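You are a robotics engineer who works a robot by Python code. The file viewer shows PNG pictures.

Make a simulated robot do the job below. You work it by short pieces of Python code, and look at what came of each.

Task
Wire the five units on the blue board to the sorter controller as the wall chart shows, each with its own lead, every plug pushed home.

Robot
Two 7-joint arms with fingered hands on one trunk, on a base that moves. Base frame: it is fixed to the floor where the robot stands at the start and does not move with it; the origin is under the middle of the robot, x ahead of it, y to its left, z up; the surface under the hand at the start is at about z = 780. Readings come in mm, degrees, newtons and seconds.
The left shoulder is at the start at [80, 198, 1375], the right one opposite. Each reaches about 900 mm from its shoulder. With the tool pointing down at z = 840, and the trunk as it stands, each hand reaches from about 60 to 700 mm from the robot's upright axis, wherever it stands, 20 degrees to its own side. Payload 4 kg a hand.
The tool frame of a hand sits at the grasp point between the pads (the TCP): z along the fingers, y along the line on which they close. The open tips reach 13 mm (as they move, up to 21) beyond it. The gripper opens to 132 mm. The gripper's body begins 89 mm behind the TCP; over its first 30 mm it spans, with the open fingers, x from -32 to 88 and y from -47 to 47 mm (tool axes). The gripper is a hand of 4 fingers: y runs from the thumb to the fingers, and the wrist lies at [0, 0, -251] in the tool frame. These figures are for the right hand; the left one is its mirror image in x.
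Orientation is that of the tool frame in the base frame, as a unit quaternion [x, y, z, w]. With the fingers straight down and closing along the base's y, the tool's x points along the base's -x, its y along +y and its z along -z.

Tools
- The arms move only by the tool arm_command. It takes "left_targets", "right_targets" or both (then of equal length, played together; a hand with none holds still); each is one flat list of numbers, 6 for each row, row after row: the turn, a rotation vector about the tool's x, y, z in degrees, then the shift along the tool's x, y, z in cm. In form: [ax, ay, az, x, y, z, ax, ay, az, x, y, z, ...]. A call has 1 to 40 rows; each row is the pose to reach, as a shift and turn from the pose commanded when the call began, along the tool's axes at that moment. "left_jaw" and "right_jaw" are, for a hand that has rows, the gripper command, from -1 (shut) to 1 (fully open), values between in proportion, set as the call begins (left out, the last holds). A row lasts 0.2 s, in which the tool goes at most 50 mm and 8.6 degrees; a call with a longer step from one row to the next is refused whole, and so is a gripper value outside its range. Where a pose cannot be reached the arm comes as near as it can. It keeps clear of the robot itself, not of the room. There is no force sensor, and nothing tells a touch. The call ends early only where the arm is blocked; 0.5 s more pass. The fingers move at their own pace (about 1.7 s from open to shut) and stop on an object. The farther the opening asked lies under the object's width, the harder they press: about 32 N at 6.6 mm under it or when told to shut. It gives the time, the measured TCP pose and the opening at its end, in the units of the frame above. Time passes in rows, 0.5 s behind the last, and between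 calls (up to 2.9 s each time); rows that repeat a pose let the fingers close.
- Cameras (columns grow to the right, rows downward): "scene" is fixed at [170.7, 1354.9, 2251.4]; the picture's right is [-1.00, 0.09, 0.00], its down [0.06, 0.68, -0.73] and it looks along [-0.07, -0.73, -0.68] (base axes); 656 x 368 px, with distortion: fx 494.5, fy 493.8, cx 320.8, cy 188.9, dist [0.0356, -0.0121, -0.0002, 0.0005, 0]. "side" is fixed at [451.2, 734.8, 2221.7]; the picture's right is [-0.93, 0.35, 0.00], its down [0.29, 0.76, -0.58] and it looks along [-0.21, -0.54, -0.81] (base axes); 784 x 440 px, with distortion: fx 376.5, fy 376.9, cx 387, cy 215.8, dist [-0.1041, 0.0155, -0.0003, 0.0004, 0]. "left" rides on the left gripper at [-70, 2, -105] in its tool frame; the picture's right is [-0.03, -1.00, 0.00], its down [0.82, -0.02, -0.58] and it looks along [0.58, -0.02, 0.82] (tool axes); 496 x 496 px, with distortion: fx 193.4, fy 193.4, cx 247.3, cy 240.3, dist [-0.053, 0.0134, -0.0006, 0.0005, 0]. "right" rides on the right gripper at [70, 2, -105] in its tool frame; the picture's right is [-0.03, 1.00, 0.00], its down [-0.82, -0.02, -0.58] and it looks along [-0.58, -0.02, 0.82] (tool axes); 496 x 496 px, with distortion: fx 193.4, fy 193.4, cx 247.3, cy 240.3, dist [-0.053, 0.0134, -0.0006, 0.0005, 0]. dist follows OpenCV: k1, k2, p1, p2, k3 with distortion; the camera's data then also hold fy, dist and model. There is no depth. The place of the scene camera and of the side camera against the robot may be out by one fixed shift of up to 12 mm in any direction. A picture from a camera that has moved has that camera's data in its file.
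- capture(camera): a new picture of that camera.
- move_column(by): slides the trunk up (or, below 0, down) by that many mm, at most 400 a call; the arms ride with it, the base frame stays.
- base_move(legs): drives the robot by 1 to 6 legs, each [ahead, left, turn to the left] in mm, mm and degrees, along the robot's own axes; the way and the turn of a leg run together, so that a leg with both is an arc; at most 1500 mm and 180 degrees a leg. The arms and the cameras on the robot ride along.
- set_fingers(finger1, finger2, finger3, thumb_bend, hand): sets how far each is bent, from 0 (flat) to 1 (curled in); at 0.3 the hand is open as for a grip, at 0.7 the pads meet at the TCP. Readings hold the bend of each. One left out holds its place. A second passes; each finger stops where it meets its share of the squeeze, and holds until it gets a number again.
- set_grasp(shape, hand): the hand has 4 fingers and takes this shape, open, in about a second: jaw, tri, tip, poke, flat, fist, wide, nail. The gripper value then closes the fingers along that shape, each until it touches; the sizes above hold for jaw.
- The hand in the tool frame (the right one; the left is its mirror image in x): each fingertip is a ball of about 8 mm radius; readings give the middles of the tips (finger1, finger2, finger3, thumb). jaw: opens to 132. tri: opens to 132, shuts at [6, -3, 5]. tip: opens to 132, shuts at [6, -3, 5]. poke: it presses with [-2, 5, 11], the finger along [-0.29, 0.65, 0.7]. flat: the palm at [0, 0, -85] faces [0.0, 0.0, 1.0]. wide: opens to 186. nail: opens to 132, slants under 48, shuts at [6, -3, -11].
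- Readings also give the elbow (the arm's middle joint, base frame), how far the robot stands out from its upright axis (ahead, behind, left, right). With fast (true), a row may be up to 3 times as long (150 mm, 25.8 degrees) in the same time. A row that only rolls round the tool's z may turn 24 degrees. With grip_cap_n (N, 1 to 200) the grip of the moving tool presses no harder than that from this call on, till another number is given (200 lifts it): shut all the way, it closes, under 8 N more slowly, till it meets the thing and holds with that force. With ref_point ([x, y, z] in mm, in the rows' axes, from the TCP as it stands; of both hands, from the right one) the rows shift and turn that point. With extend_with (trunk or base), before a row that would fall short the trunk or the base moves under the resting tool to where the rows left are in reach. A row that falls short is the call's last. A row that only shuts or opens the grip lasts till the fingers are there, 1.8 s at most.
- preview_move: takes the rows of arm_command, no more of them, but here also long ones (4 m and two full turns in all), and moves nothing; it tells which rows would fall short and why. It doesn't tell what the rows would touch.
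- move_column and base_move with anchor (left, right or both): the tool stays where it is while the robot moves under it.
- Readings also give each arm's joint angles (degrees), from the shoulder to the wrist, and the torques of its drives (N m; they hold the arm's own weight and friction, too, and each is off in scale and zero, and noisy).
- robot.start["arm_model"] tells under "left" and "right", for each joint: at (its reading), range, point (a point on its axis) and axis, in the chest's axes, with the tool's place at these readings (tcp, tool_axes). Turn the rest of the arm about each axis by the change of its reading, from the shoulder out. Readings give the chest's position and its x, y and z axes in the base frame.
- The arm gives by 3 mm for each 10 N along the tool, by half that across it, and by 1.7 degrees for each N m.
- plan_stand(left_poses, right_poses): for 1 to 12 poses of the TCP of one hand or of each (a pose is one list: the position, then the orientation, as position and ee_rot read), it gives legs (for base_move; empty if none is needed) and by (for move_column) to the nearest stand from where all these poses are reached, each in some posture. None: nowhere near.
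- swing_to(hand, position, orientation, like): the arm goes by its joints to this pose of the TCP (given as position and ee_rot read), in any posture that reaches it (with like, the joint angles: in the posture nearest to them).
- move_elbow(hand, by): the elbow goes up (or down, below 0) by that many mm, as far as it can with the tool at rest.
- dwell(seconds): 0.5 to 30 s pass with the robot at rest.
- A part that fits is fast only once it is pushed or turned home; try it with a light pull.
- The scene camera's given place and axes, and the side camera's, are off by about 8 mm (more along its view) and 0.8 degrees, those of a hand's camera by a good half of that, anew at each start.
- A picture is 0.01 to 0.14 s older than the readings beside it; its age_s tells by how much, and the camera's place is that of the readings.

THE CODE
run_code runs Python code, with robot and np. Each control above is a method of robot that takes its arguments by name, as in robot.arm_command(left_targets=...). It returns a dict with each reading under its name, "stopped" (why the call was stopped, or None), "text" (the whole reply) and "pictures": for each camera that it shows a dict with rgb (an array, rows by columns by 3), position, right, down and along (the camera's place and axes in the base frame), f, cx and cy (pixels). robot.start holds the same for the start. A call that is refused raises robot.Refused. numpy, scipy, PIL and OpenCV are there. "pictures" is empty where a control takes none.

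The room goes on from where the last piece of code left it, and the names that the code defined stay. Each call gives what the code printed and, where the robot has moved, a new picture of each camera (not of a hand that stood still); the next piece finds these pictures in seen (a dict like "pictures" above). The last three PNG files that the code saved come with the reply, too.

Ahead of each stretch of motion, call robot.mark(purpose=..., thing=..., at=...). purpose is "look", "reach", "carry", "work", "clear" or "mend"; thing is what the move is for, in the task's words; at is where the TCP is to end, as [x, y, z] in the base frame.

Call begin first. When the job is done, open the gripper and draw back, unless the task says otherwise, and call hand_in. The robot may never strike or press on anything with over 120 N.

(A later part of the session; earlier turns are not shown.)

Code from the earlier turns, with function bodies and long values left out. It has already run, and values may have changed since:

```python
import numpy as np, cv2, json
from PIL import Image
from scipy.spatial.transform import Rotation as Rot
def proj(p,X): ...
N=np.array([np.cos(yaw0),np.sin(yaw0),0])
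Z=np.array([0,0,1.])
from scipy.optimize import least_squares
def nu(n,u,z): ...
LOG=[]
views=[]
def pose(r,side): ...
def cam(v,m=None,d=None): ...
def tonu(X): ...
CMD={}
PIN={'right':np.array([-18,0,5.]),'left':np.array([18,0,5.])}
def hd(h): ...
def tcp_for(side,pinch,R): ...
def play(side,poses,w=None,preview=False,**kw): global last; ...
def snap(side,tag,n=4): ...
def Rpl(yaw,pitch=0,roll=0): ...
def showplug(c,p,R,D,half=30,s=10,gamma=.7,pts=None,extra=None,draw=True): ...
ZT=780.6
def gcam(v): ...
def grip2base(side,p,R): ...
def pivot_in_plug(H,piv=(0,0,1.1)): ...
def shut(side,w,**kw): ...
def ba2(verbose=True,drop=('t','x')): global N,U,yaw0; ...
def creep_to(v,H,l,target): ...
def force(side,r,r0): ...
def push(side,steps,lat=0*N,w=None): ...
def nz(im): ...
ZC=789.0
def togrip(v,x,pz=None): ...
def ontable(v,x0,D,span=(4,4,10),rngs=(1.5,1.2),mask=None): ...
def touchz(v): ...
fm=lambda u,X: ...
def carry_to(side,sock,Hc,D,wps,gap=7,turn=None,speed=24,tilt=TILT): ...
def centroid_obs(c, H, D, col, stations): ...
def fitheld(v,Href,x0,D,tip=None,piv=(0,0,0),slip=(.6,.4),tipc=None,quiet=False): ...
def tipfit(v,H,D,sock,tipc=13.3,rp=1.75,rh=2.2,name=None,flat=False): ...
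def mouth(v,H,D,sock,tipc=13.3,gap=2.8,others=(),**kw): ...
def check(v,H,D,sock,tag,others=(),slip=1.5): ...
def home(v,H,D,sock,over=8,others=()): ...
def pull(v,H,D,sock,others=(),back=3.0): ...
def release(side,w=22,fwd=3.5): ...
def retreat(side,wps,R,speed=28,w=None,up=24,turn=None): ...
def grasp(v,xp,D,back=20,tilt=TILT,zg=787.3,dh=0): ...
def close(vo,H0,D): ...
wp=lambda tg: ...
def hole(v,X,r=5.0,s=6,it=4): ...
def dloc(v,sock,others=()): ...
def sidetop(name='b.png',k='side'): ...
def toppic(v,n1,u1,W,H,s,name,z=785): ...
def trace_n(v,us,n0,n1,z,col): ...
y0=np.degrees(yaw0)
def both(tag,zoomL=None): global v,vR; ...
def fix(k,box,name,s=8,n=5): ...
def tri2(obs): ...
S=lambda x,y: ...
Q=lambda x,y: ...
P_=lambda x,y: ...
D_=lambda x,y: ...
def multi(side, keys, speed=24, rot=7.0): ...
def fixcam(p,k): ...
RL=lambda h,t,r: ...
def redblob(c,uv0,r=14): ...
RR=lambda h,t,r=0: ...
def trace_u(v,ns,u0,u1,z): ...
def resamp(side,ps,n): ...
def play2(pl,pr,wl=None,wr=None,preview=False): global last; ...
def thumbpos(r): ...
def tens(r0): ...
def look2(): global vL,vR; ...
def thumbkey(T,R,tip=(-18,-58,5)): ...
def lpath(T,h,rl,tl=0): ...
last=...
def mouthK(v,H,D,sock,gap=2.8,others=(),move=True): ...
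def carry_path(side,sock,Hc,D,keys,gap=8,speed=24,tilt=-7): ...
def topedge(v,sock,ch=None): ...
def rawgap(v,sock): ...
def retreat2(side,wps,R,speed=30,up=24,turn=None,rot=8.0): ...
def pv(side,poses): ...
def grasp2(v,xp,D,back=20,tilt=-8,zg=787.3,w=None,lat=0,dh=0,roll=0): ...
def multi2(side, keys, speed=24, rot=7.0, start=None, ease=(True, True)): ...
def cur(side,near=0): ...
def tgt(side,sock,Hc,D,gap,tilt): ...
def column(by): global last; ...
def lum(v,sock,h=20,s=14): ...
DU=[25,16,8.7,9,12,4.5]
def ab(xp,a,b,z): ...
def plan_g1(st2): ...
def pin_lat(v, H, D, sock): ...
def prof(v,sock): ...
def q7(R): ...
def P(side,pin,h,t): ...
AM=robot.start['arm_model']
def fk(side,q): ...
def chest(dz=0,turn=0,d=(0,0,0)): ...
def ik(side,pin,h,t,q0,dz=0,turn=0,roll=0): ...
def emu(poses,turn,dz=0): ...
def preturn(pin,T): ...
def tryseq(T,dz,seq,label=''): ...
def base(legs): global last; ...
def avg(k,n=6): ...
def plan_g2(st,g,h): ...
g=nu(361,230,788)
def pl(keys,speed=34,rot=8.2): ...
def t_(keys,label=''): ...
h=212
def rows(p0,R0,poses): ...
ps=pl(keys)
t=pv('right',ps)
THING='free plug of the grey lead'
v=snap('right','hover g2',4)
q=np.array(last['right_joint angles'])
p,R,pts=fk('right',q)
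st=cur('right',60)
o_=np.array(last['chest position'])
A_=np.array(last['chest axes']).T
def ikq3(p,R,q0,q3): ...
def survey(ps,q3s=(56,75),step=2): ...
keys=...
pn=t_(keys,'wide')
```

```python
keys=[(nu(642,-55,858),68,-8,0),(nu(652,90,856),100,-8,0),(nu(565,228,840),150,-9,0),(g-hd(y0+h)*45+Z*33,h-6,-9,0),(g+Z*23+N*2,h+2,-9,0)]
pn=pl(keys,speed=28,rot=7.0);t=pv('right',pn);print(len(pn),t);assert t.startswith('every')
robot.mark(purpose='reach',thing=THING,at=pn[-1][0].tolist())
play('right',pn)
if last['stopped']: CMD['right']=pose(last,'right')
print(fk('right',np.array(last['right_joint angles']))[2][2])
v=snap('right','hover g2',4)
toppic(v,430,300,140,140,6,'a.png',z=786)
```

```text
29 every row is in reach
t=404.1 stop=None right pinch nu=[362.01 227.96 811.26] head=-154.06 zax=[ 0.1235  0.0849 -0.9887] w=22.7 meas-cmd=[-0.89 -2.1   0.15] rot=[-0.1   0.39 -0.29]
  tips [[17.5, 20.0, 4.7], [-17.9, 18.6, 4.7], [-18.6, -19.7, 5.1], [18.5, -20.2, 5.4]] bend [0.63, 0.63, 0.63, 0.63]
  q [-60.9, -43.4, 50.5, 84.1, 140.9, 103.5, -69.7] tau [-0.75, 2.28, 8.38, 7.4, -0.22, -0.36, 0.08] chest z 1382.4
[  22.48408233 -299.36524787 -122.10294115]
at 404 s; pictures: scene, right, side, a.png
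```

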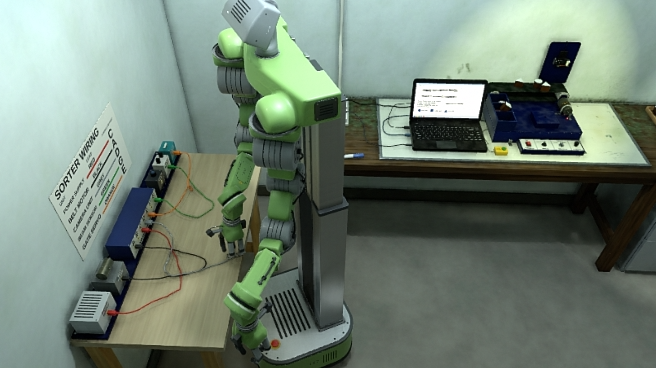

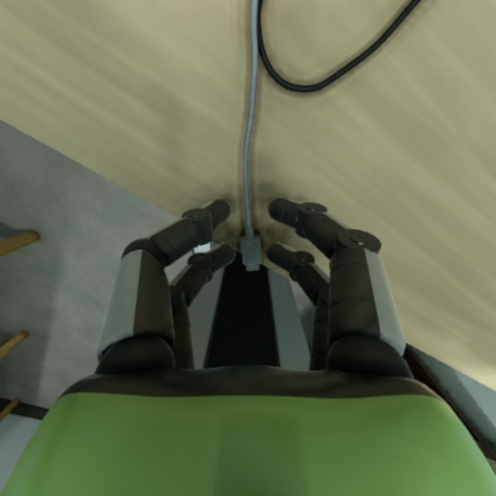

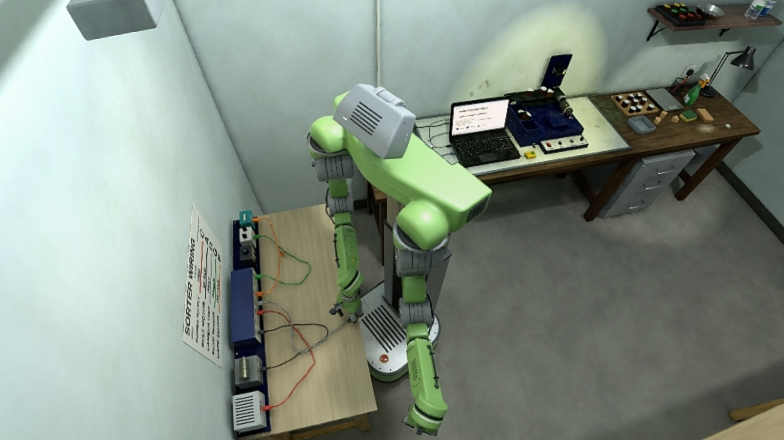

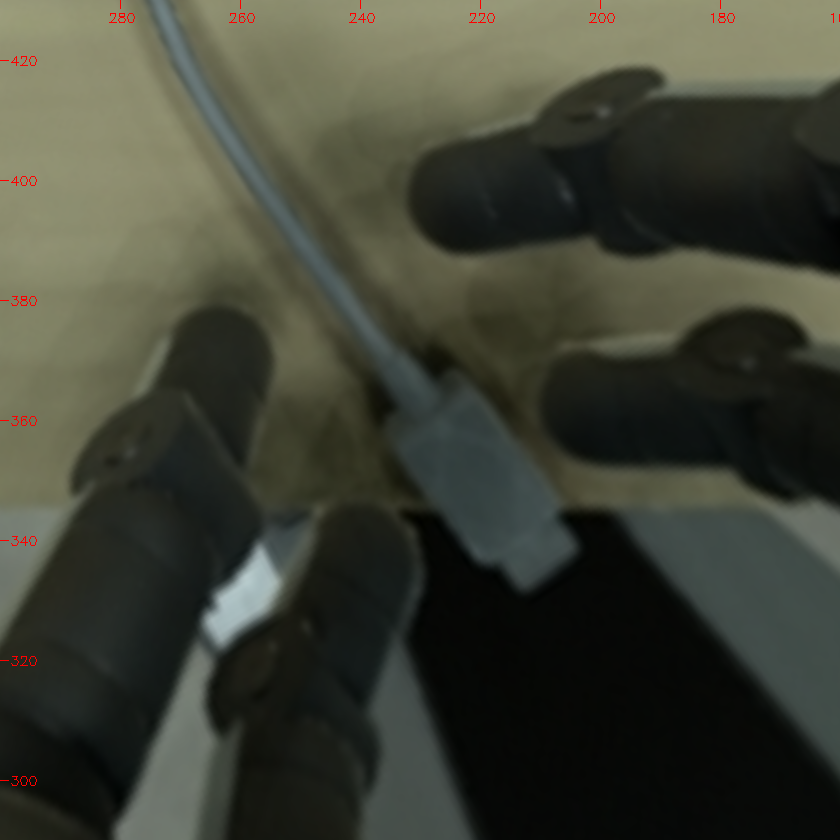

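```python
x0=np.r_[nu(343,214,785),y0+216-360,0,0]
x,e=ontable(v,x0,DU,span=(4,4,8))
print(tonu(x[:3]),x[3]-y0,x[4:])
Image.fromarray(showplug(cam(v),x[:3],Rpl(*x[3:]),DU,45,10,pts=e)).save('a.png')
gp=x[:3]-hd(x[3])*19;print('pinch',tonu(gp));lt=np.cross(Z,hd(x[3]));print(tonu(gp+lt*19.5),tonu(gp-lt*19.5),tonu(gp+lt*15),tonu(gp-lt*15))
```

```text
[336.42765051 209.81292803 785.05294195] -141.29901515356707 [ 0.01748642 -0.0144249 ]
pinch [351.26726268 221.6782519  785.05294195]
[363.44483192 206.44812362 785.05294195] [339.08969344 236.90838019 785.05294195] [360.63462363 209.96276861 785.05294195] [341.89990173 233.3937352  785.05294195]
at 404 s; pictures: a.png
```

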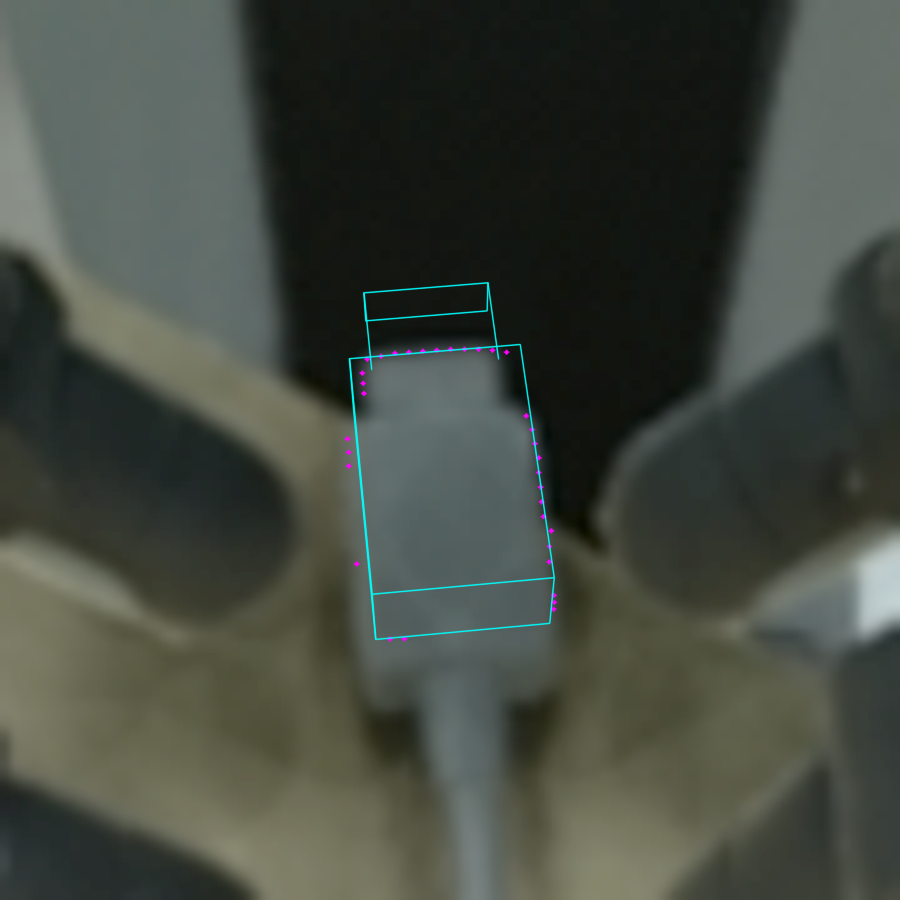

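```python
x0=x.copy();x0[:3]-=hd(x[3])*7.5;x0[3]=y0+216.5-360
x,e=ontable(v,x0,DU,span=(1,1,3),rngs=(1.2,1.0))
print(tonu(x[:3]),x[3]-y0,x[4:])
Image.fromarray(showplug(cam(v),x[:3],Rpl(*x[3:]),DU,45,10,pts=e)).save('a.png')
gp=x[:3]-hd(x[3])*19;print('pinch',tonu(gp));lt=np.cross(Z,hd(x[3]));print(tonu(gp+lt*19.5),tonu(gp-lt*19.5),tonu(gp+lt*15),tonu(gp-lt*15))
toppic(v,400,270,100,90,8,'b.png',z=ZT);print(ZC,PIN)
```

```text
[342.05178927 214.44417301 785.06330352] -142.65135299407237 [ 0.0599416  -0.04487102]
pinch [357.16729638 225.95596891 785.06330352]
[368.98203427 210.44268529 785.06330352] [345.35255849 241.46925253 785.06330352] [366.2555563  214.02267382 785.06330352] [348.07903647 237.889264   785.06330352]
789.0 {'right': array([-18.,   0.,   5.]), 'left': array([18.,  0.,  5.])}
at 404 s; pictures: a.png, b.png
```

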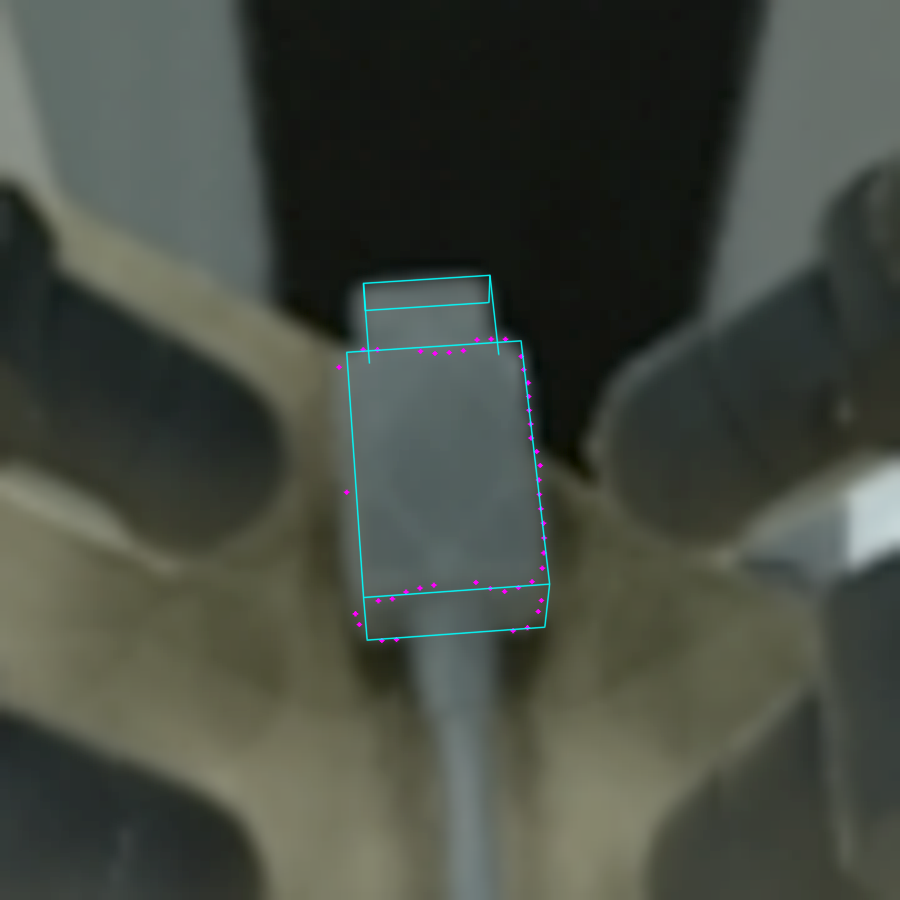

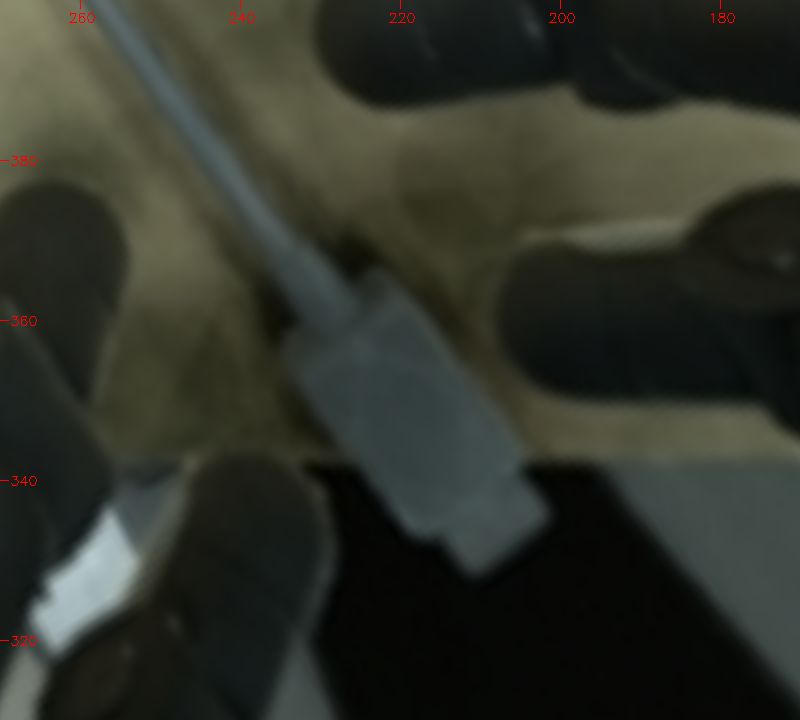

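```python
x[3]-=0.4
vo,H0=grasp2(v,x,DU,back=19,tilt=-9,zg=786.5,w=None,lat=0.3)
```

```text
t=405.3 stop=None right pinch nu=[355.23 225.96 790.53] head=-151.08 zax=[ 0.1191  0.0937 -0.9884] w=22.7 meas-cmd=[-2.1   0.29  3.95] rot=[ 0.02  0.37 -0.24]
  tips [[17.5, 20.0, 4.7], [-17.9, 18.6, 4.7], [-17.9, -18.7, 4.7], [18.5, -20.2, 5.4]] bend [0.63, 0.63, 0.63, 0.63]
  q [-62.0, -42.1, 47.3, 82.5, 143.2, 98.5, -69.0] tau [-0.64, 1.8, 6.15, 5.13, -0.09, -0.4, 0.09] chest z 1382.6
F [ 0.6  1.3 -7.9]
pinch z 790.85
open [19.03 -1.24 -2.91 -0.29  8.85  0.29] pivot [-18.36   1.17   5.8 ]
at 405 s; pictures: scene, right, side, a.png
```

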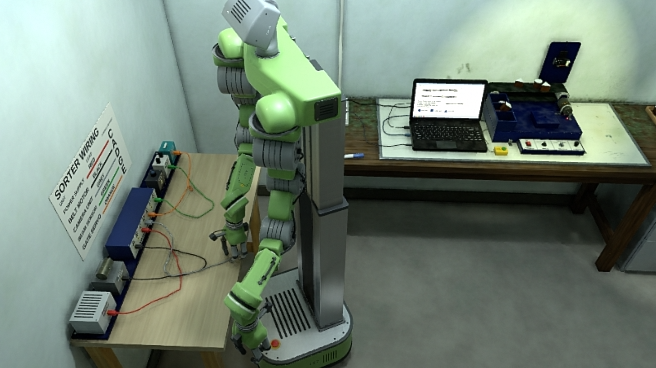

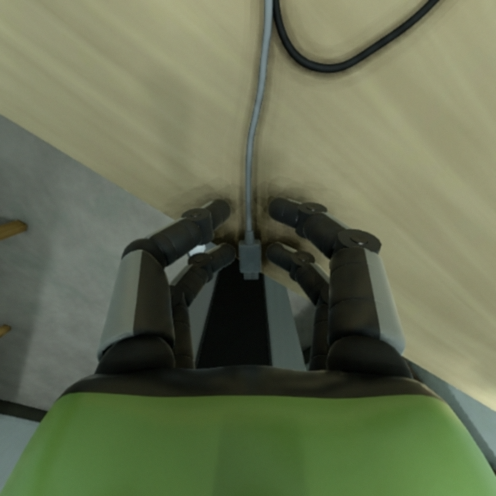

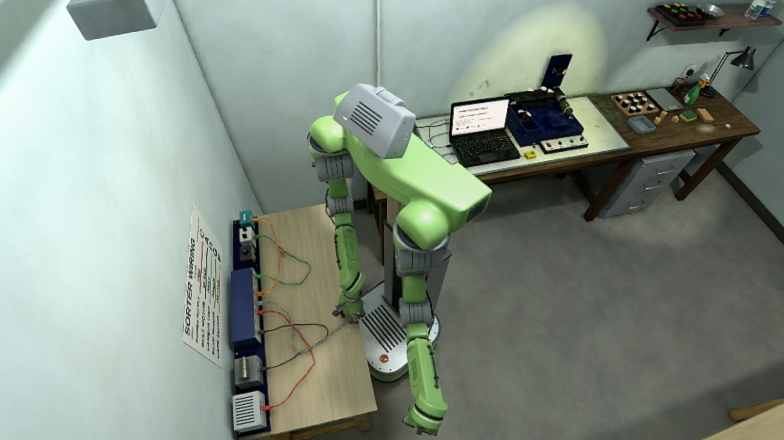

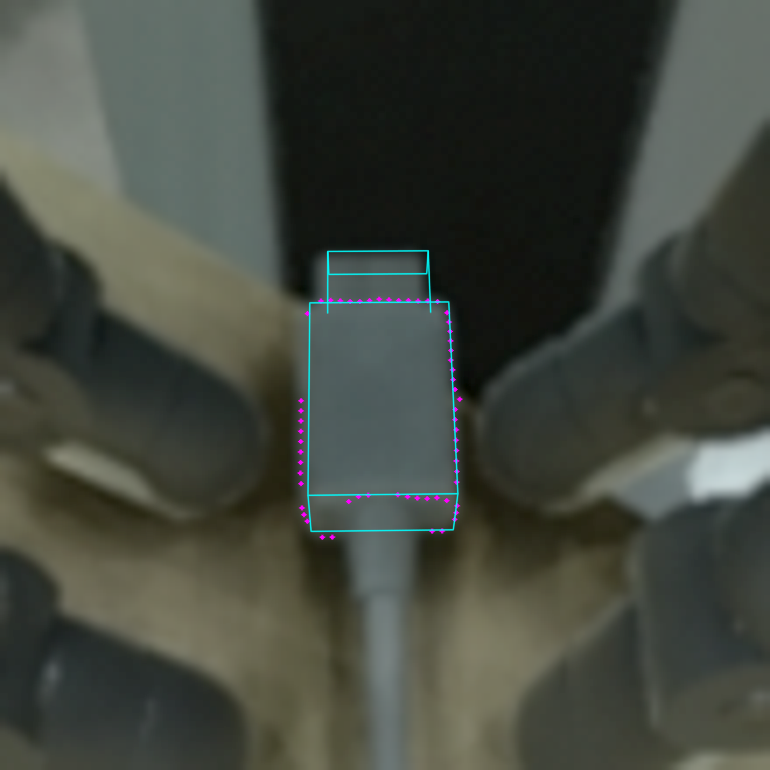

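```python
vo['d']=np.r_[0,0,(ZC-790.85)*.8,0,0,0]
xo,e=ontable(vo,x,DU,span=(1.5,1.5,3));H0=togrip(vo,xo);print('open',H0.round(2),'pivot',pivot_in_plug(H0,(0,0,0)).round(2))
Image.fromarray(showplug(cam(vo),xo[:3],Rpl(*xo[3:]),DU,55,7,pts=e)).save('a.png')
rF=LOG[-2]
p,R=CMD['right'];play('right',[(p-Z*1.4,R)],w=0);print('F',force('right',last,rF))
v=snap('right','closed g2',4)
Hs=H0.copy();l=pivot_in_plug(H0,(0,0,0));Hs[3]=0;Hs[:3]=-Rpl(*Hs[3:])@[l[0],0,l[2]]
Hc,e=fitheld(v,Hs,Hs,DU,slip=(1.5,.8))
Image.fromarray(showplug(gcam(v),Hc[:3],Rpl(*Hc[3:]),DU,55,7,pts=e)).save('b.png')
for r_ in LOG:
    if 'right_fingertips' in r_ and 270<r_['clock']<380: pass
print([(r_['clock'],r_['left_gripper_width'],r_['right_gripper_width']) for r_ in LOG[-45:]])
```

```text
open [17.84 -1.1  -1.6  -0.32  8.8   0.28] pivot [-17.39   1.02   4.31]
t=406.0 stop=None right pinch nu=[356.39 227.65 789.06] head=-151.12 zax=[ 0.1164  0.0947 -0.9887] w=9.4 meas-cmd=[-0.91  1.96  3.85] rot=[ 0.08  0.53 -0.26]
  tips [[17.3, 13.9, 4.6], [-18.0, 16.4, 5.2], [-19.1, -15.6, 5.9], [17.5, -11.4, 5.6]] bend [0.66, 0.65, 0.66, 0.68]
  q [-61.9, -41.9, 47.3, 82.4, 143.3, 98.5, -69.1] tau [-0.52, -0.04, 5.24, 4.38, -0.17, -0.17, 0.04] chest z 1382.6
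F [ 0.2 -0.4 -8.7]
held [17.89  0.37 -1.15  0.68 10.46  0.84] pivot [-17.38  -0.1    4.38] was [-17.39   0.     4.31] W 16.7 nco 5 sd [0.48 0.13 0.59 0.31 1.56 0.92]
[(321.7, 3.5, 20.8), (324.8, 3.5, 20.8), (325.4, 3.5, 20.8), (326.5, 3.5, 20.8), (327.7, 3.6, 20.8), (328.5, 3.4, 20.8), (328.9, 3.4, 20.8), (330.2, 21.5, 20.8), (335.2, 21.5, 20.8), (337.2, 20.2, 20.8), (338.3, 21.7, 20.8), (339.0, 8.0, 20.8), (339.6, 5.6, 20.8), (340.9, 5.3, 20.8), (345.5, 5.3, 20.8), (346.6, 5.3, 20.8), (348.0, 5.3, 20.8), (348.7, 5.3, 20.8), (349.6, 5.2, 20.8), (350.2, 5.2, 20.8), (351.0, 5.2, 20.8), (351.6, 5.2, 20.8), (352.0, 5.2, 20.8), (353.3, 7.4, 20.8), (359.2, 7.5, 20.8), (360.7, 7.5, 20.8), (361.8, 7.5, 20.8), (363.2, 7.5, 20.8), (364.2, 7.5, 21.0), (364.8, 7.5, 20.9), (366.3, 7.5, 0.8), (372.2, 7.5, 0.9), (375.6, 7.5, 0.9), (387.2, 7.5, 0.9), (387.9, 7.5, 0.9), (389.1, 7.5, 0.7), (390.5, 7.5, 0.7), (391.0, 7.5, 0.7), (391.9, 7.5, 0.7), (392.6, 7.5, 0.7), (393.7, 7.5, 23.1), (397.5, 7.5, 22.7), (404.1, 7.5, 22.7), (405.3, 7.5, 22.7), (406.0, 7.5, 9.4)]
at 406 s; pictures: scene, right, side, a.png, b.png
```

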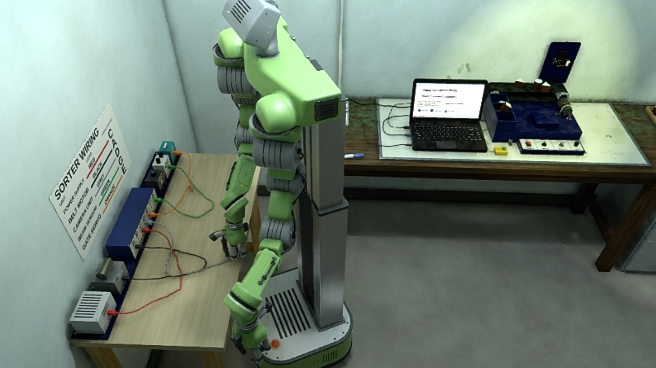

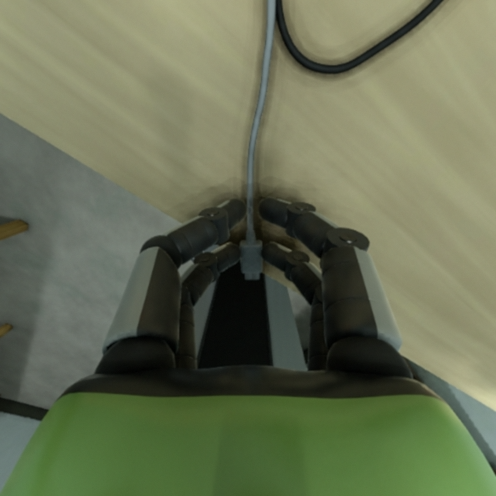

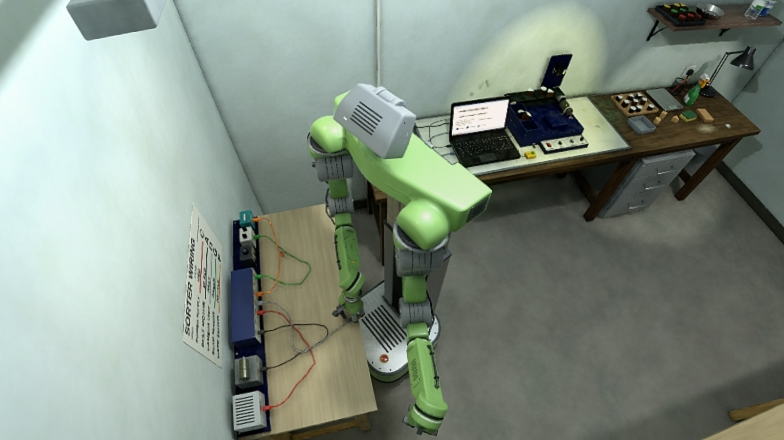

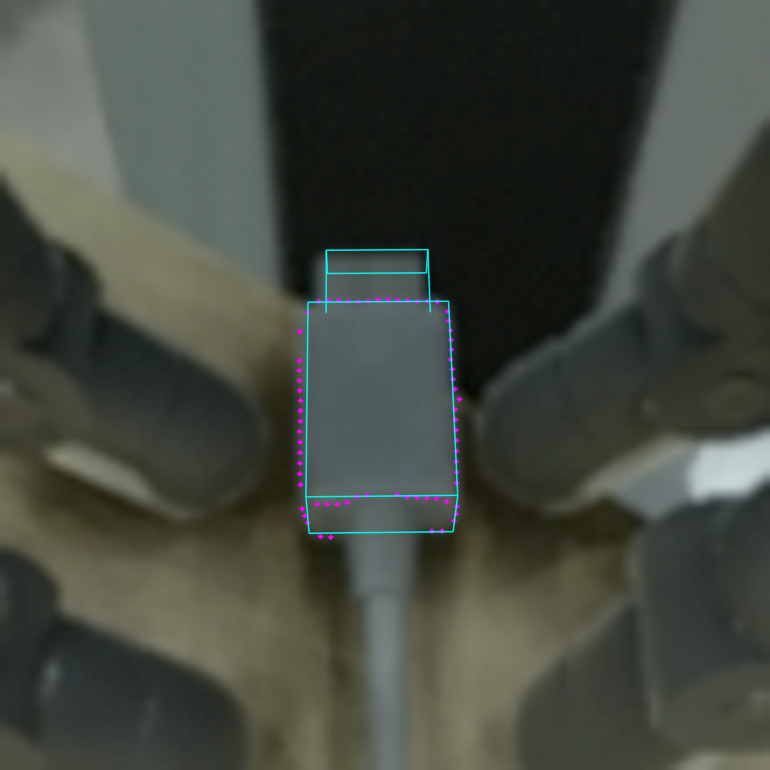

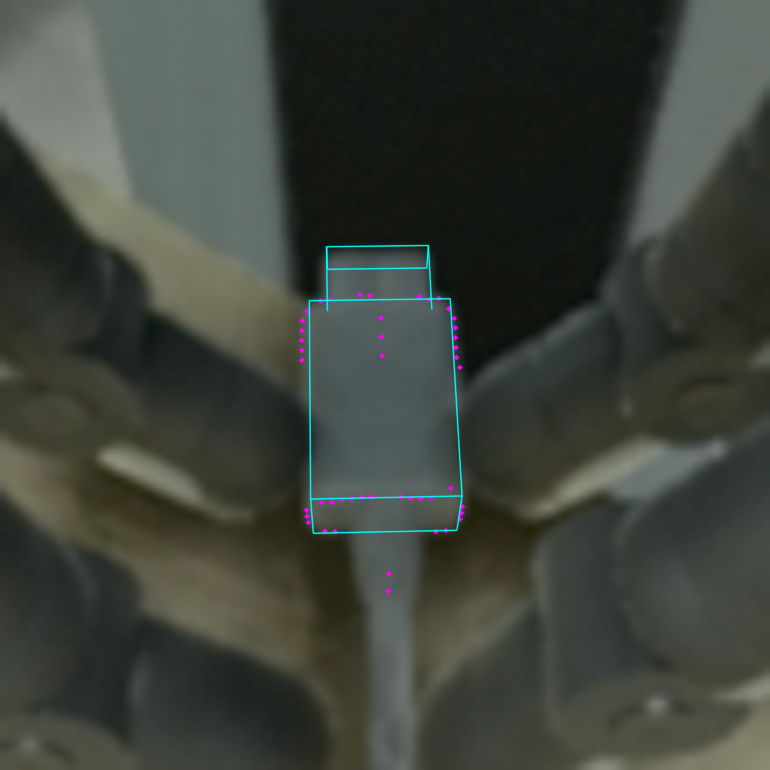

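```python
for r_ in LOG:
    if 337<r_['clock']<347:
        pg=grip2base('left',*pose(r_,'left'))[0]
        print(r_['clock'],r_['left_gripper_width'],tonu(pg).round(2),r_['left_fingertips'],r_['left_joint torques'])
print([ (k if not isinstance(k,dict) else k.get('tag')) for k in (views if isinstance(views,list) else list(views))][-25:])
print(last['right_fingertips'])
print(robot.capture(camera='right').keys())
r_=robot.capture(camera='right');print(r_.get('right_gripper_width'),r_.get('right_fingertips'),r_.get('clock'),r_.get('right_position'),last['right_position'])
```

```text
337.2 20.2 [419.54 250.49 790.37] [[-17.9, 17.7, 5.3], [17.8, 18.3, 4.7], [17.9, -17.1, 4.9], [-18.8, -19.7, 4.7]] [-1.25, -2.15, 2.97, 3.17, 0.94, 0.54, 0.04]
338.3 21.7 [415.48 245.52 790.54] [[-17.9, 17.7, 5.3], [17.1, 21.2, 4.7], [18.1, -19.5, 4.8], [-18.8, -19.7, 4.7]] [-0.82, -2.24, 2.48, 2.32, 0.91, 0.26, 0.06]
339.0 8.0 [415.2  244.94 789.59] [[-17.9, 10.1, 5.2], [18.0, 18.0, 5.5], [17.8, -14.3, 5.1], [-18.3, -11.6, 5.5]] [-0.28, -3.31, 0.9, 1.51, 0.22, 0.03, 0.01]
339.6 5.6 [414.98 245.83 789.38] [[-17.5, 4.0, 4.1], [18.0, 16.2, 3.1], [17.8, -11.2, 3.0], [-18.7, -5.1, 2.8]] [-1.26, -1.36, 2.64, 2.78, -0.04, -0.18, 0.09]
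340.9 5.3 [421.39 242.9  824.  ] [[-17.5, 4.0, 4.1], [18.2, 14.7, 3.3], [17.8, -9.2, 3.9], [-18.0, -4.4, 3.5]] [-0.92, -0.98, 6.14, 6.28, -0.41, 0.05, 0.06]
345.5 5.3 [687.94 122.27 833.03] [[-17.7, 5.3, 3.7], [18.2, 14.7, 3.3], [17.8, -9.2, 3.9], [-18.0, -4.4, 3.5]] [-0.58, 12.92, 10.69, 6.14, -0.02, 0.32, 0.02]
346.6 5.3 [695.32 123.11 831.79] [[-17.7, 5.3, 3.7], [18.2, 14.7, 3.3], [17.8, -9.2, 3.9], [-18.0, -4.4, 3.5]] [-0.68, 13.81, 10.98, 6.03, -0.11, 0.36, -0.01]
['in', 'in2', 'home', 'home2', 'pull', 'pull2', 'D released', 'pre-turn', 'parked', 'post-turn', 'over o1', 'open at plug', 'closed', 'o1 midway', 'o1 near', 'servo gap', 'servo mouth', 'in', 'home', 'home2', 'pull', 'hover g2', 'hover g2', 'open at plug', 'closed g2']
[[17.3, 13.9, 4.6], [-18.0, 16.4, 5.2], [-19.1, -15.6, 5.9], [17.5, -11.4, 5.6]]
dict_keys(['stopped', 'text', 'taken', 'pictures'])
None None None None [398.6, 186.1, 796.7]
at 406 s; pictures: none, as the robot has not moved
```

```python
shut('right',0);print('F',force('right',last,rF))
v=snap('right','closed g2b',4)
Hc,e=fitheld(v,Hs,Hc,DU,slip=(1.5,.8))
Image.fromarray(showplug(gcam(v),Hc[:3],Rpl(*Hc[3:]),DU,55,7,pts=e)).save('b.png')
```

```text
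t=406.9 stop=None right pinch nu=[356.88 225.58 788.27] head=-151.11 zax=[ 0.1172  0.0929 -0.9888] w=2.3 meas-cmd=[-0.44 -0.09  3.05] rot=[-0.03  0.49 -0.27]
  tips [[18.3, 6.9, 4.8], [-18.2, 13.9, 4.3], [-17.3, -11.9, 4.8], [18.0, -2.6, 4.0]] bend [0.71, 0.67, 0.68, 0.7]
  q [-61.9, -41.9, 47.2, 82.3, 143.4, 98.3, -69.0] tau [-1.67, 1.94, 6.7, 5.59, -0.02, -0.33, 0.18] chest z 1381.5
F [-0.1  1.5 -6.3]
held [18.86  0.74 -0.54  0.83 11.24  0.33] pivot [-18.4   -0.44   4.21] was [-17.39   0.     4.31] W 17.2 nco 5 sd [0.49 0.11 0.66 0.29 2.17 0.92]
at 407 s; pictures: scene, side, b.png
```

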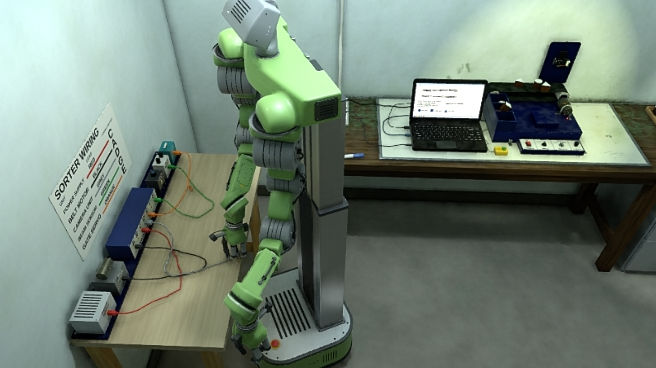

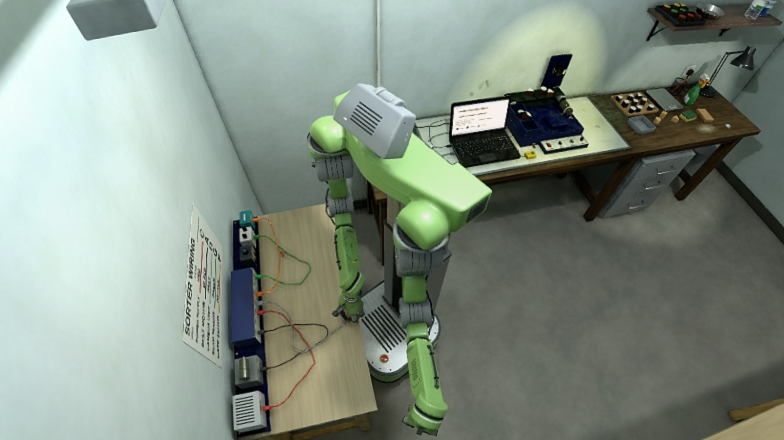

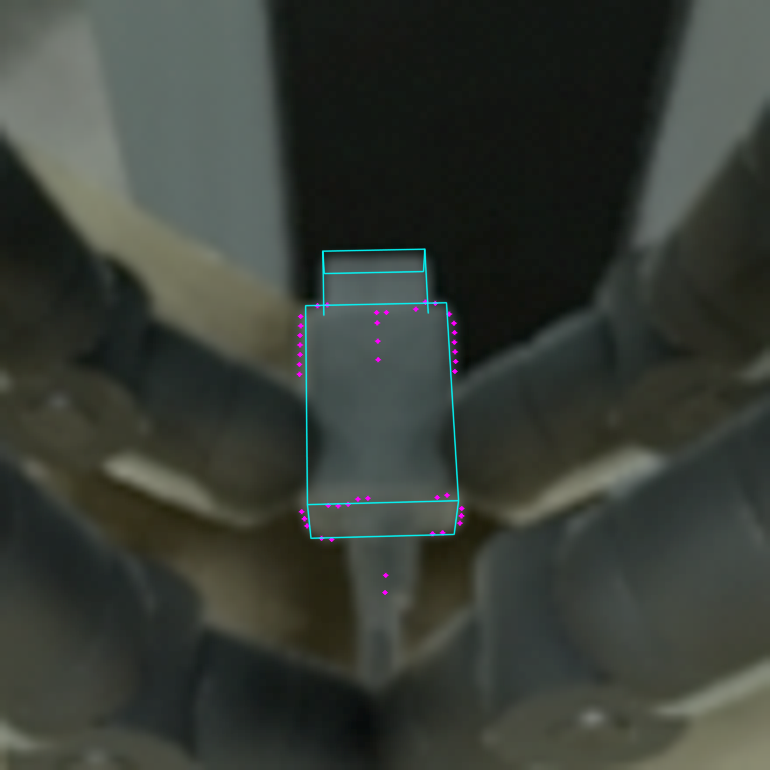

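```python
st=cur('right',217);print(tonu(st[0]),st[1:])
robot.mark(purpose='carry',thing='grey plug to the camera unit',at=tcp_for('right',tgt('right','cam',Hc,DU,12,-8),RR(0,-8)).tolist())
p1=pl([(st[0]+Z*16,st[1],-9,0),(nu(385,243,835),st[1]-4,-9,0)],speed=12,rot=4)
play('right',p1)
v=snap('right','g2 lifted',4)
Hl,e=fitheld(v,Hc,Hc,DU,slip=(1.,.8))
Image.fromarray(showplug(gcam(v),Hl[:3],Rpl(*Hl[3:]),DU,55,7,pts=e)).save('b.png')
st=cur('right',213)
T_=tgt('right','cam',Hl,DU,12,-8);print(tonu(T_))
keys=[(nu(450,258,892),183,-8,0),(nu(565,220,905),115,-8,0),(nu(640,110,898),48,-8,0),(nu(655,-10,872),10,-8,0),(T_-N*30+Z*6,0,-8,0),(T_,0,-8,0)]
pc=t_(keys,'carry');pc=pl(keys,speed=26,rot=7.8);print(len(pc));survey(pc,q3s=(55,),step=3)
```

```text
[357.42738945 225.61023405 785.1       ] (np.float64(216.94864700592768), np.float64(-9.000000000000012), np.float64(0.0))
t=408.8 stop=None right pinch nu=[384.53 242.87 837.79] head=-154.98 zax=[ 0.128   0.0854 -0.9881] w=2.5 meas-cmd=[-0.42 -0.18  2.75] rot=[ 0.04  0.21 -0.16]
  tips [[18.3, 6.9, 4.8], [-18.2, 13.9, 4.3], [-17.3, -11.9, 4.8], [18.5, -2.2, 3.7]] bend [0.71, 0.67, 0.68, 0.7]
  q [-56.4, -42.5, 54.0, 83.8, 138.7, 108.5, -76.2] tau [-1.45, 2.67, 9.23, 7.4, -0.37, -0.26, 0.11] chest z 1381.5
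held [18.74  0.86 -1.19  0.7   9.23  0.06] pivot [-18.32  -0.63   4.18] was [-18.4   -0.44   4.21] W 16.8 nco 5 sd [0.84 0.13 1.17 0.31 4.62 0.97]
[ 687.06231103 -103.23031887  832.16390321]
carry 35 every row is in reach | right fingertips at the last pose, as now bent (base frame): [[632.0, -183.0, 838.0], [668.0, -180.0, 833.0], [665.0, -206.0, 833.0], [631.0, -191.0, 838.0]]
38
q3 55
1 [386. 243. 836.] [-56. -42.  55.  82. 139. 108. -75.] J3 [  16. -293. -124.]
4 [407. 248. 855.] [-52. -40.  55.  83. 135. 115. -74.] J3 [  13. -284. -129.]
7 [449. 252. 883.] [-45. -35.  55.  84. 128. 126. -68.] J3 [  11. -266. -138.]
10 [488. 245. 896.] [-38. -31.  55.  83. 123. 133. -58.] J3 [  10. -252. -144.]
13 [526. 232. 900.] [-31. -28.  55.  80. 119. 138. -47.] J3 [  11. -239. -148.]
16 [559. 212. 902.] [-24. -26.  55.  78. 116. 143. -35.] J3 [  11. -228. -151.]
19 [588. 184. 902.] [-17. -25.  55.  77. 114. 146. -23.] J3 [  11. -219. -153.]
22 [613. 148. 900.] [ -9. -24.  55.  76. 114. 148. -10.] J3 [  10. -209. -153.]
25 [635. 103. 895.] [  0. -24.  55.  75. 116. 148.   4.] J3 [   9. -198. -153.]
28 [648.  44. 884.] [ 11. -26.  55.  74. 120. 145.  18.] J3 [   7. -184. -151.]
31 [655. -27. 865.] [ 24. -26.  55.  72. 126. 139.  29.] J3 [  11. -168. -150.]
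34 [660. -91. 842.] [ 35. -24.  55.  65. 131. 130.  32.] J3 [  22. -159. -153.]
37 [ 685. -103.  833.] [ 36. -19.  55.  56. 134. 126.  35.] J3 [  35. -167. -159.]
38 [ 687. -103.  832.] [ 36. -18.  55.  56. 134. 125.  35.] J3 [  36. -168. -159.]
at 409 s; pictures: scene, right, side, b.png
```

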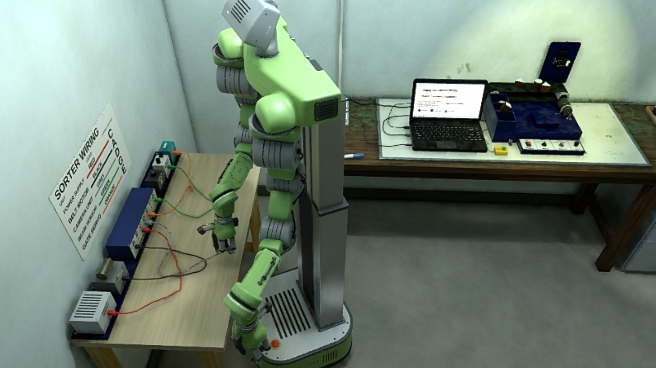

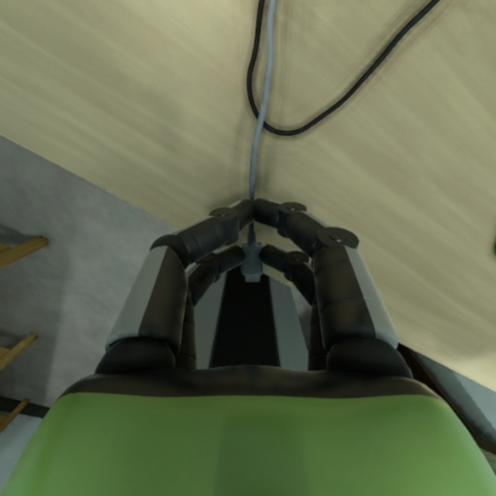

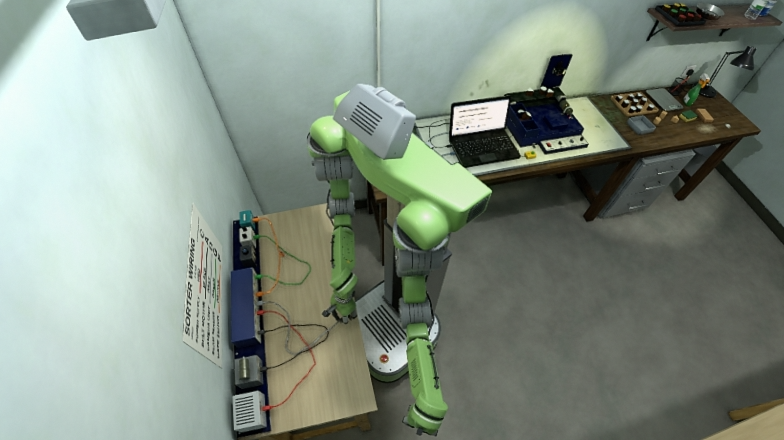

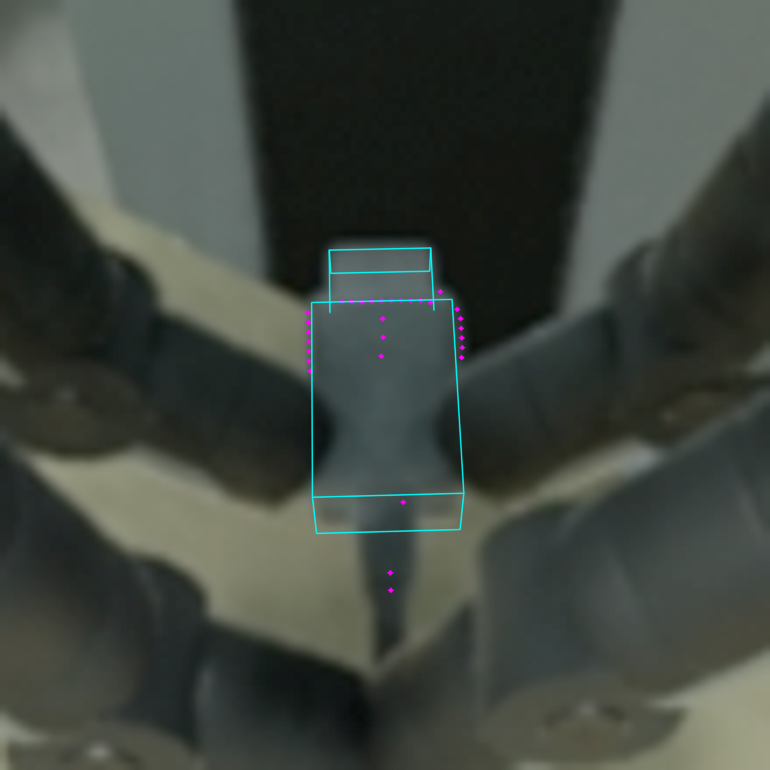

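```python
T_=tgt('right','cam',Hl,DU,14,-8)-Z*1.5
keys=[(nu(450,258,892),183,-8,0),(nu(565,220,905),115,-8,0),(nu(640,110,898),48,-8,0),(nu(652,-10,872),10,-8,0),(T_-N*30+Z*6,0,-8,0),(T_,0,-8,0)]
pc=pl(keys,speed=26,rot=7.8);t=pv('right',pc);print(len(pc),t);assert t.startswith('every')
play('right',pc)
if last['stopped']: CMD['right']=pose(last,'right')
v=snap('right','cam gap',5)
sidetop('a.png')
Hg,e=fitheld(v,Hl,Hl,DU,slip=(1.,.8))
Image.fromarray(showplug(gcam(v),Hg[:3],Rpl(*Hg[3:]),DU,70,6,pts=e)).save('b.png')
```

```text
38 every row is in reach
t=417.2 stop=None right pinch nu=[ 685.4  -104.72  829.32] head=-7.81 zax=[-0.1461  0.0023 -0.9893] w=2.5 meas-cmd=[ 0.39 -1.48 -1.22] rot=[ 0.12  0.4  -0.08]
  tips [[18.3, 6.9, 4.8], [-18.2, 13.9, 4.3], [-17.3, -11.9, 4.8], [18.5, -2.2, 3.7]] bend [0.71, 0.67, 0.68, 0.7]
  q [36.5, -7.9, 30.4, 75.7, 128.0, 135.1, 28.1] tau [-1.32, 8.67, 10.02, 7.06, -0.24, -0.03, 0.1] chest z 1385.7
held [18.86  0.71  0.26  0.35 13.24  0.26] pivot [-18.42  -0.58   4.07] was [-18.32  -0.63   4.18] W 17.3 nco 5 sd [0.61 0.11 0.73 0.3  2.35 0.95]
at 417 s; pictures: scene, right, side, a.png, b.png
```

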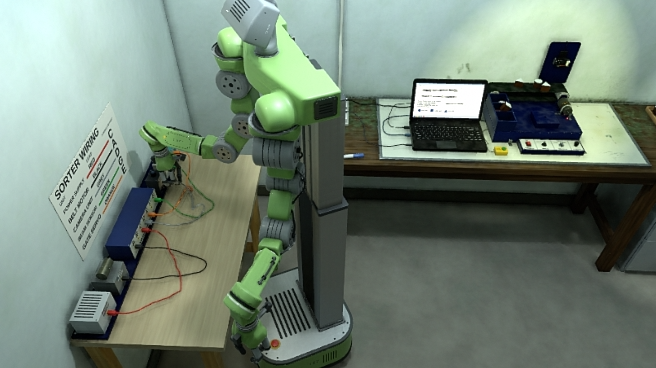

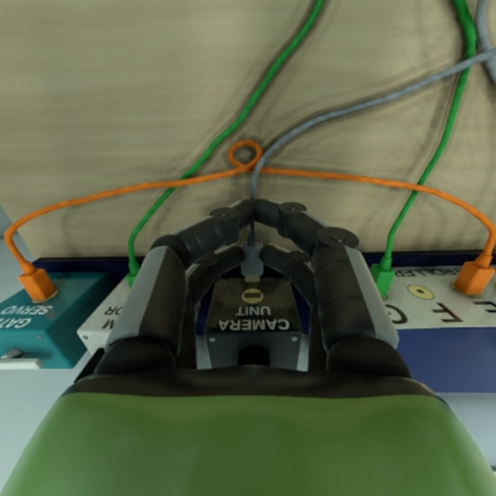

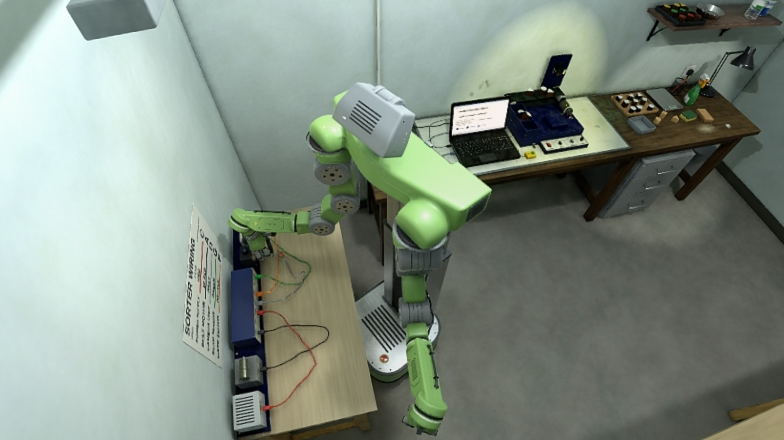

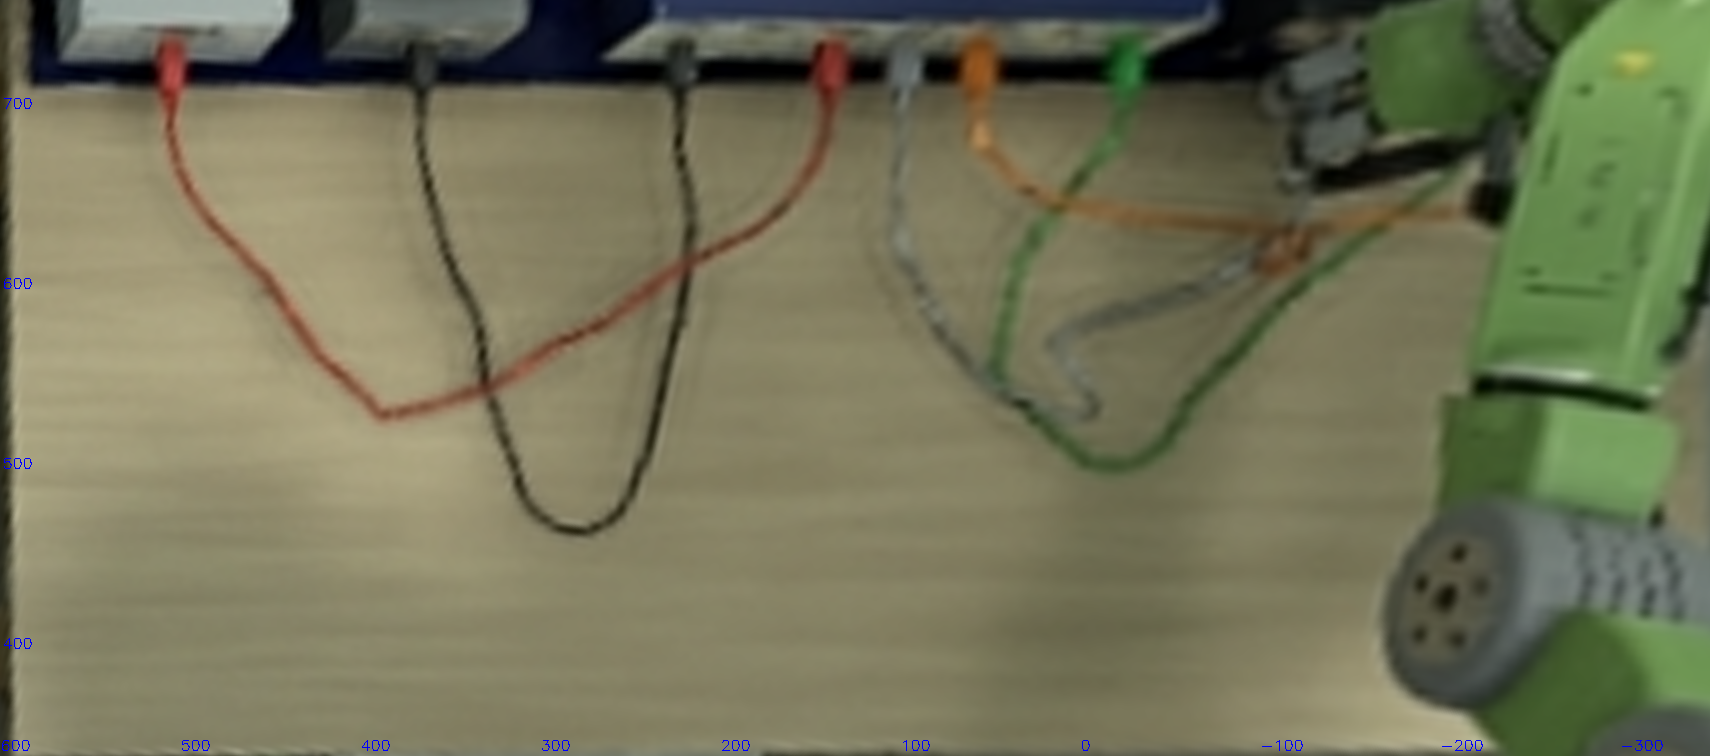

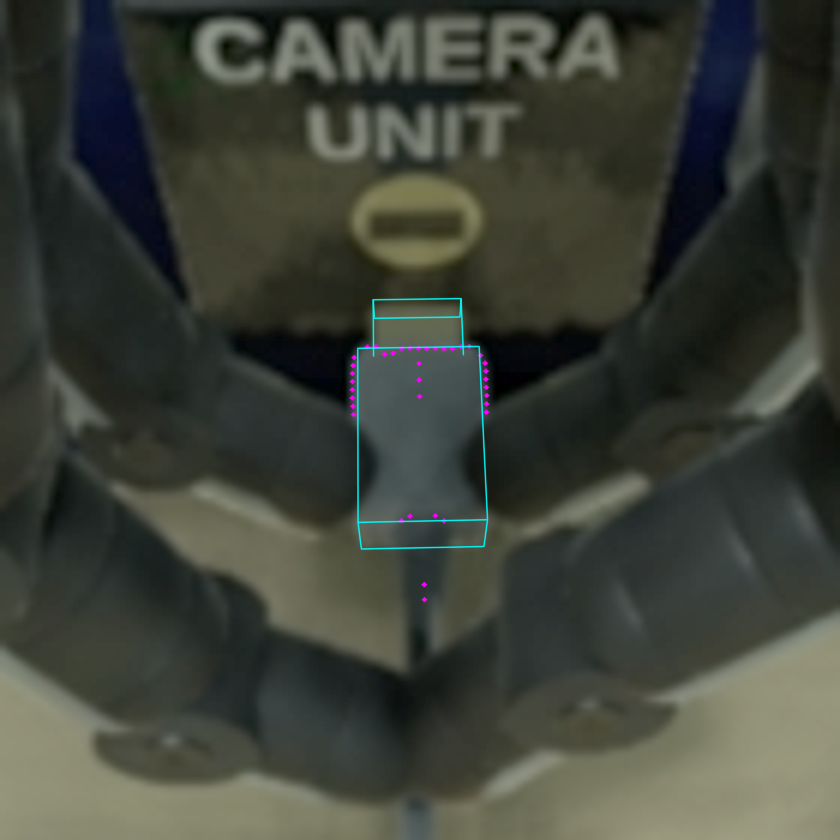

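```python
V={}
for w_ in views: V[w_['tag']]=w_
ims=[]
for tag in ['closed g2b','g2 lifted','cam gap']:
    c=gcam(V[tag]);uv=proj(c,Hc[:3]-np.array([8,0,0]));x0_,y0_=int(uv[0])-20,int(uv[1])-32
    im=V[tag]['rgb'][y0_:y0_+70,x0_:x0_+40].astype(float) if 'rgb' in V[tag] else c['rgb'][y0_:y0_+70,x0_:x0_+40].astype(float)
    im=np.clip((im-15)*2.2,0,255).astype(np.uint8);ims.append(cv2.resize(im[::-1,::-1],None,fx=13,fy=13,interpolation=cv2.INTER_CUBIC))
Image.fromarray(np.hstack(ims)).save('a.png')
```

```text
at 417 s; pictures: a.png
```

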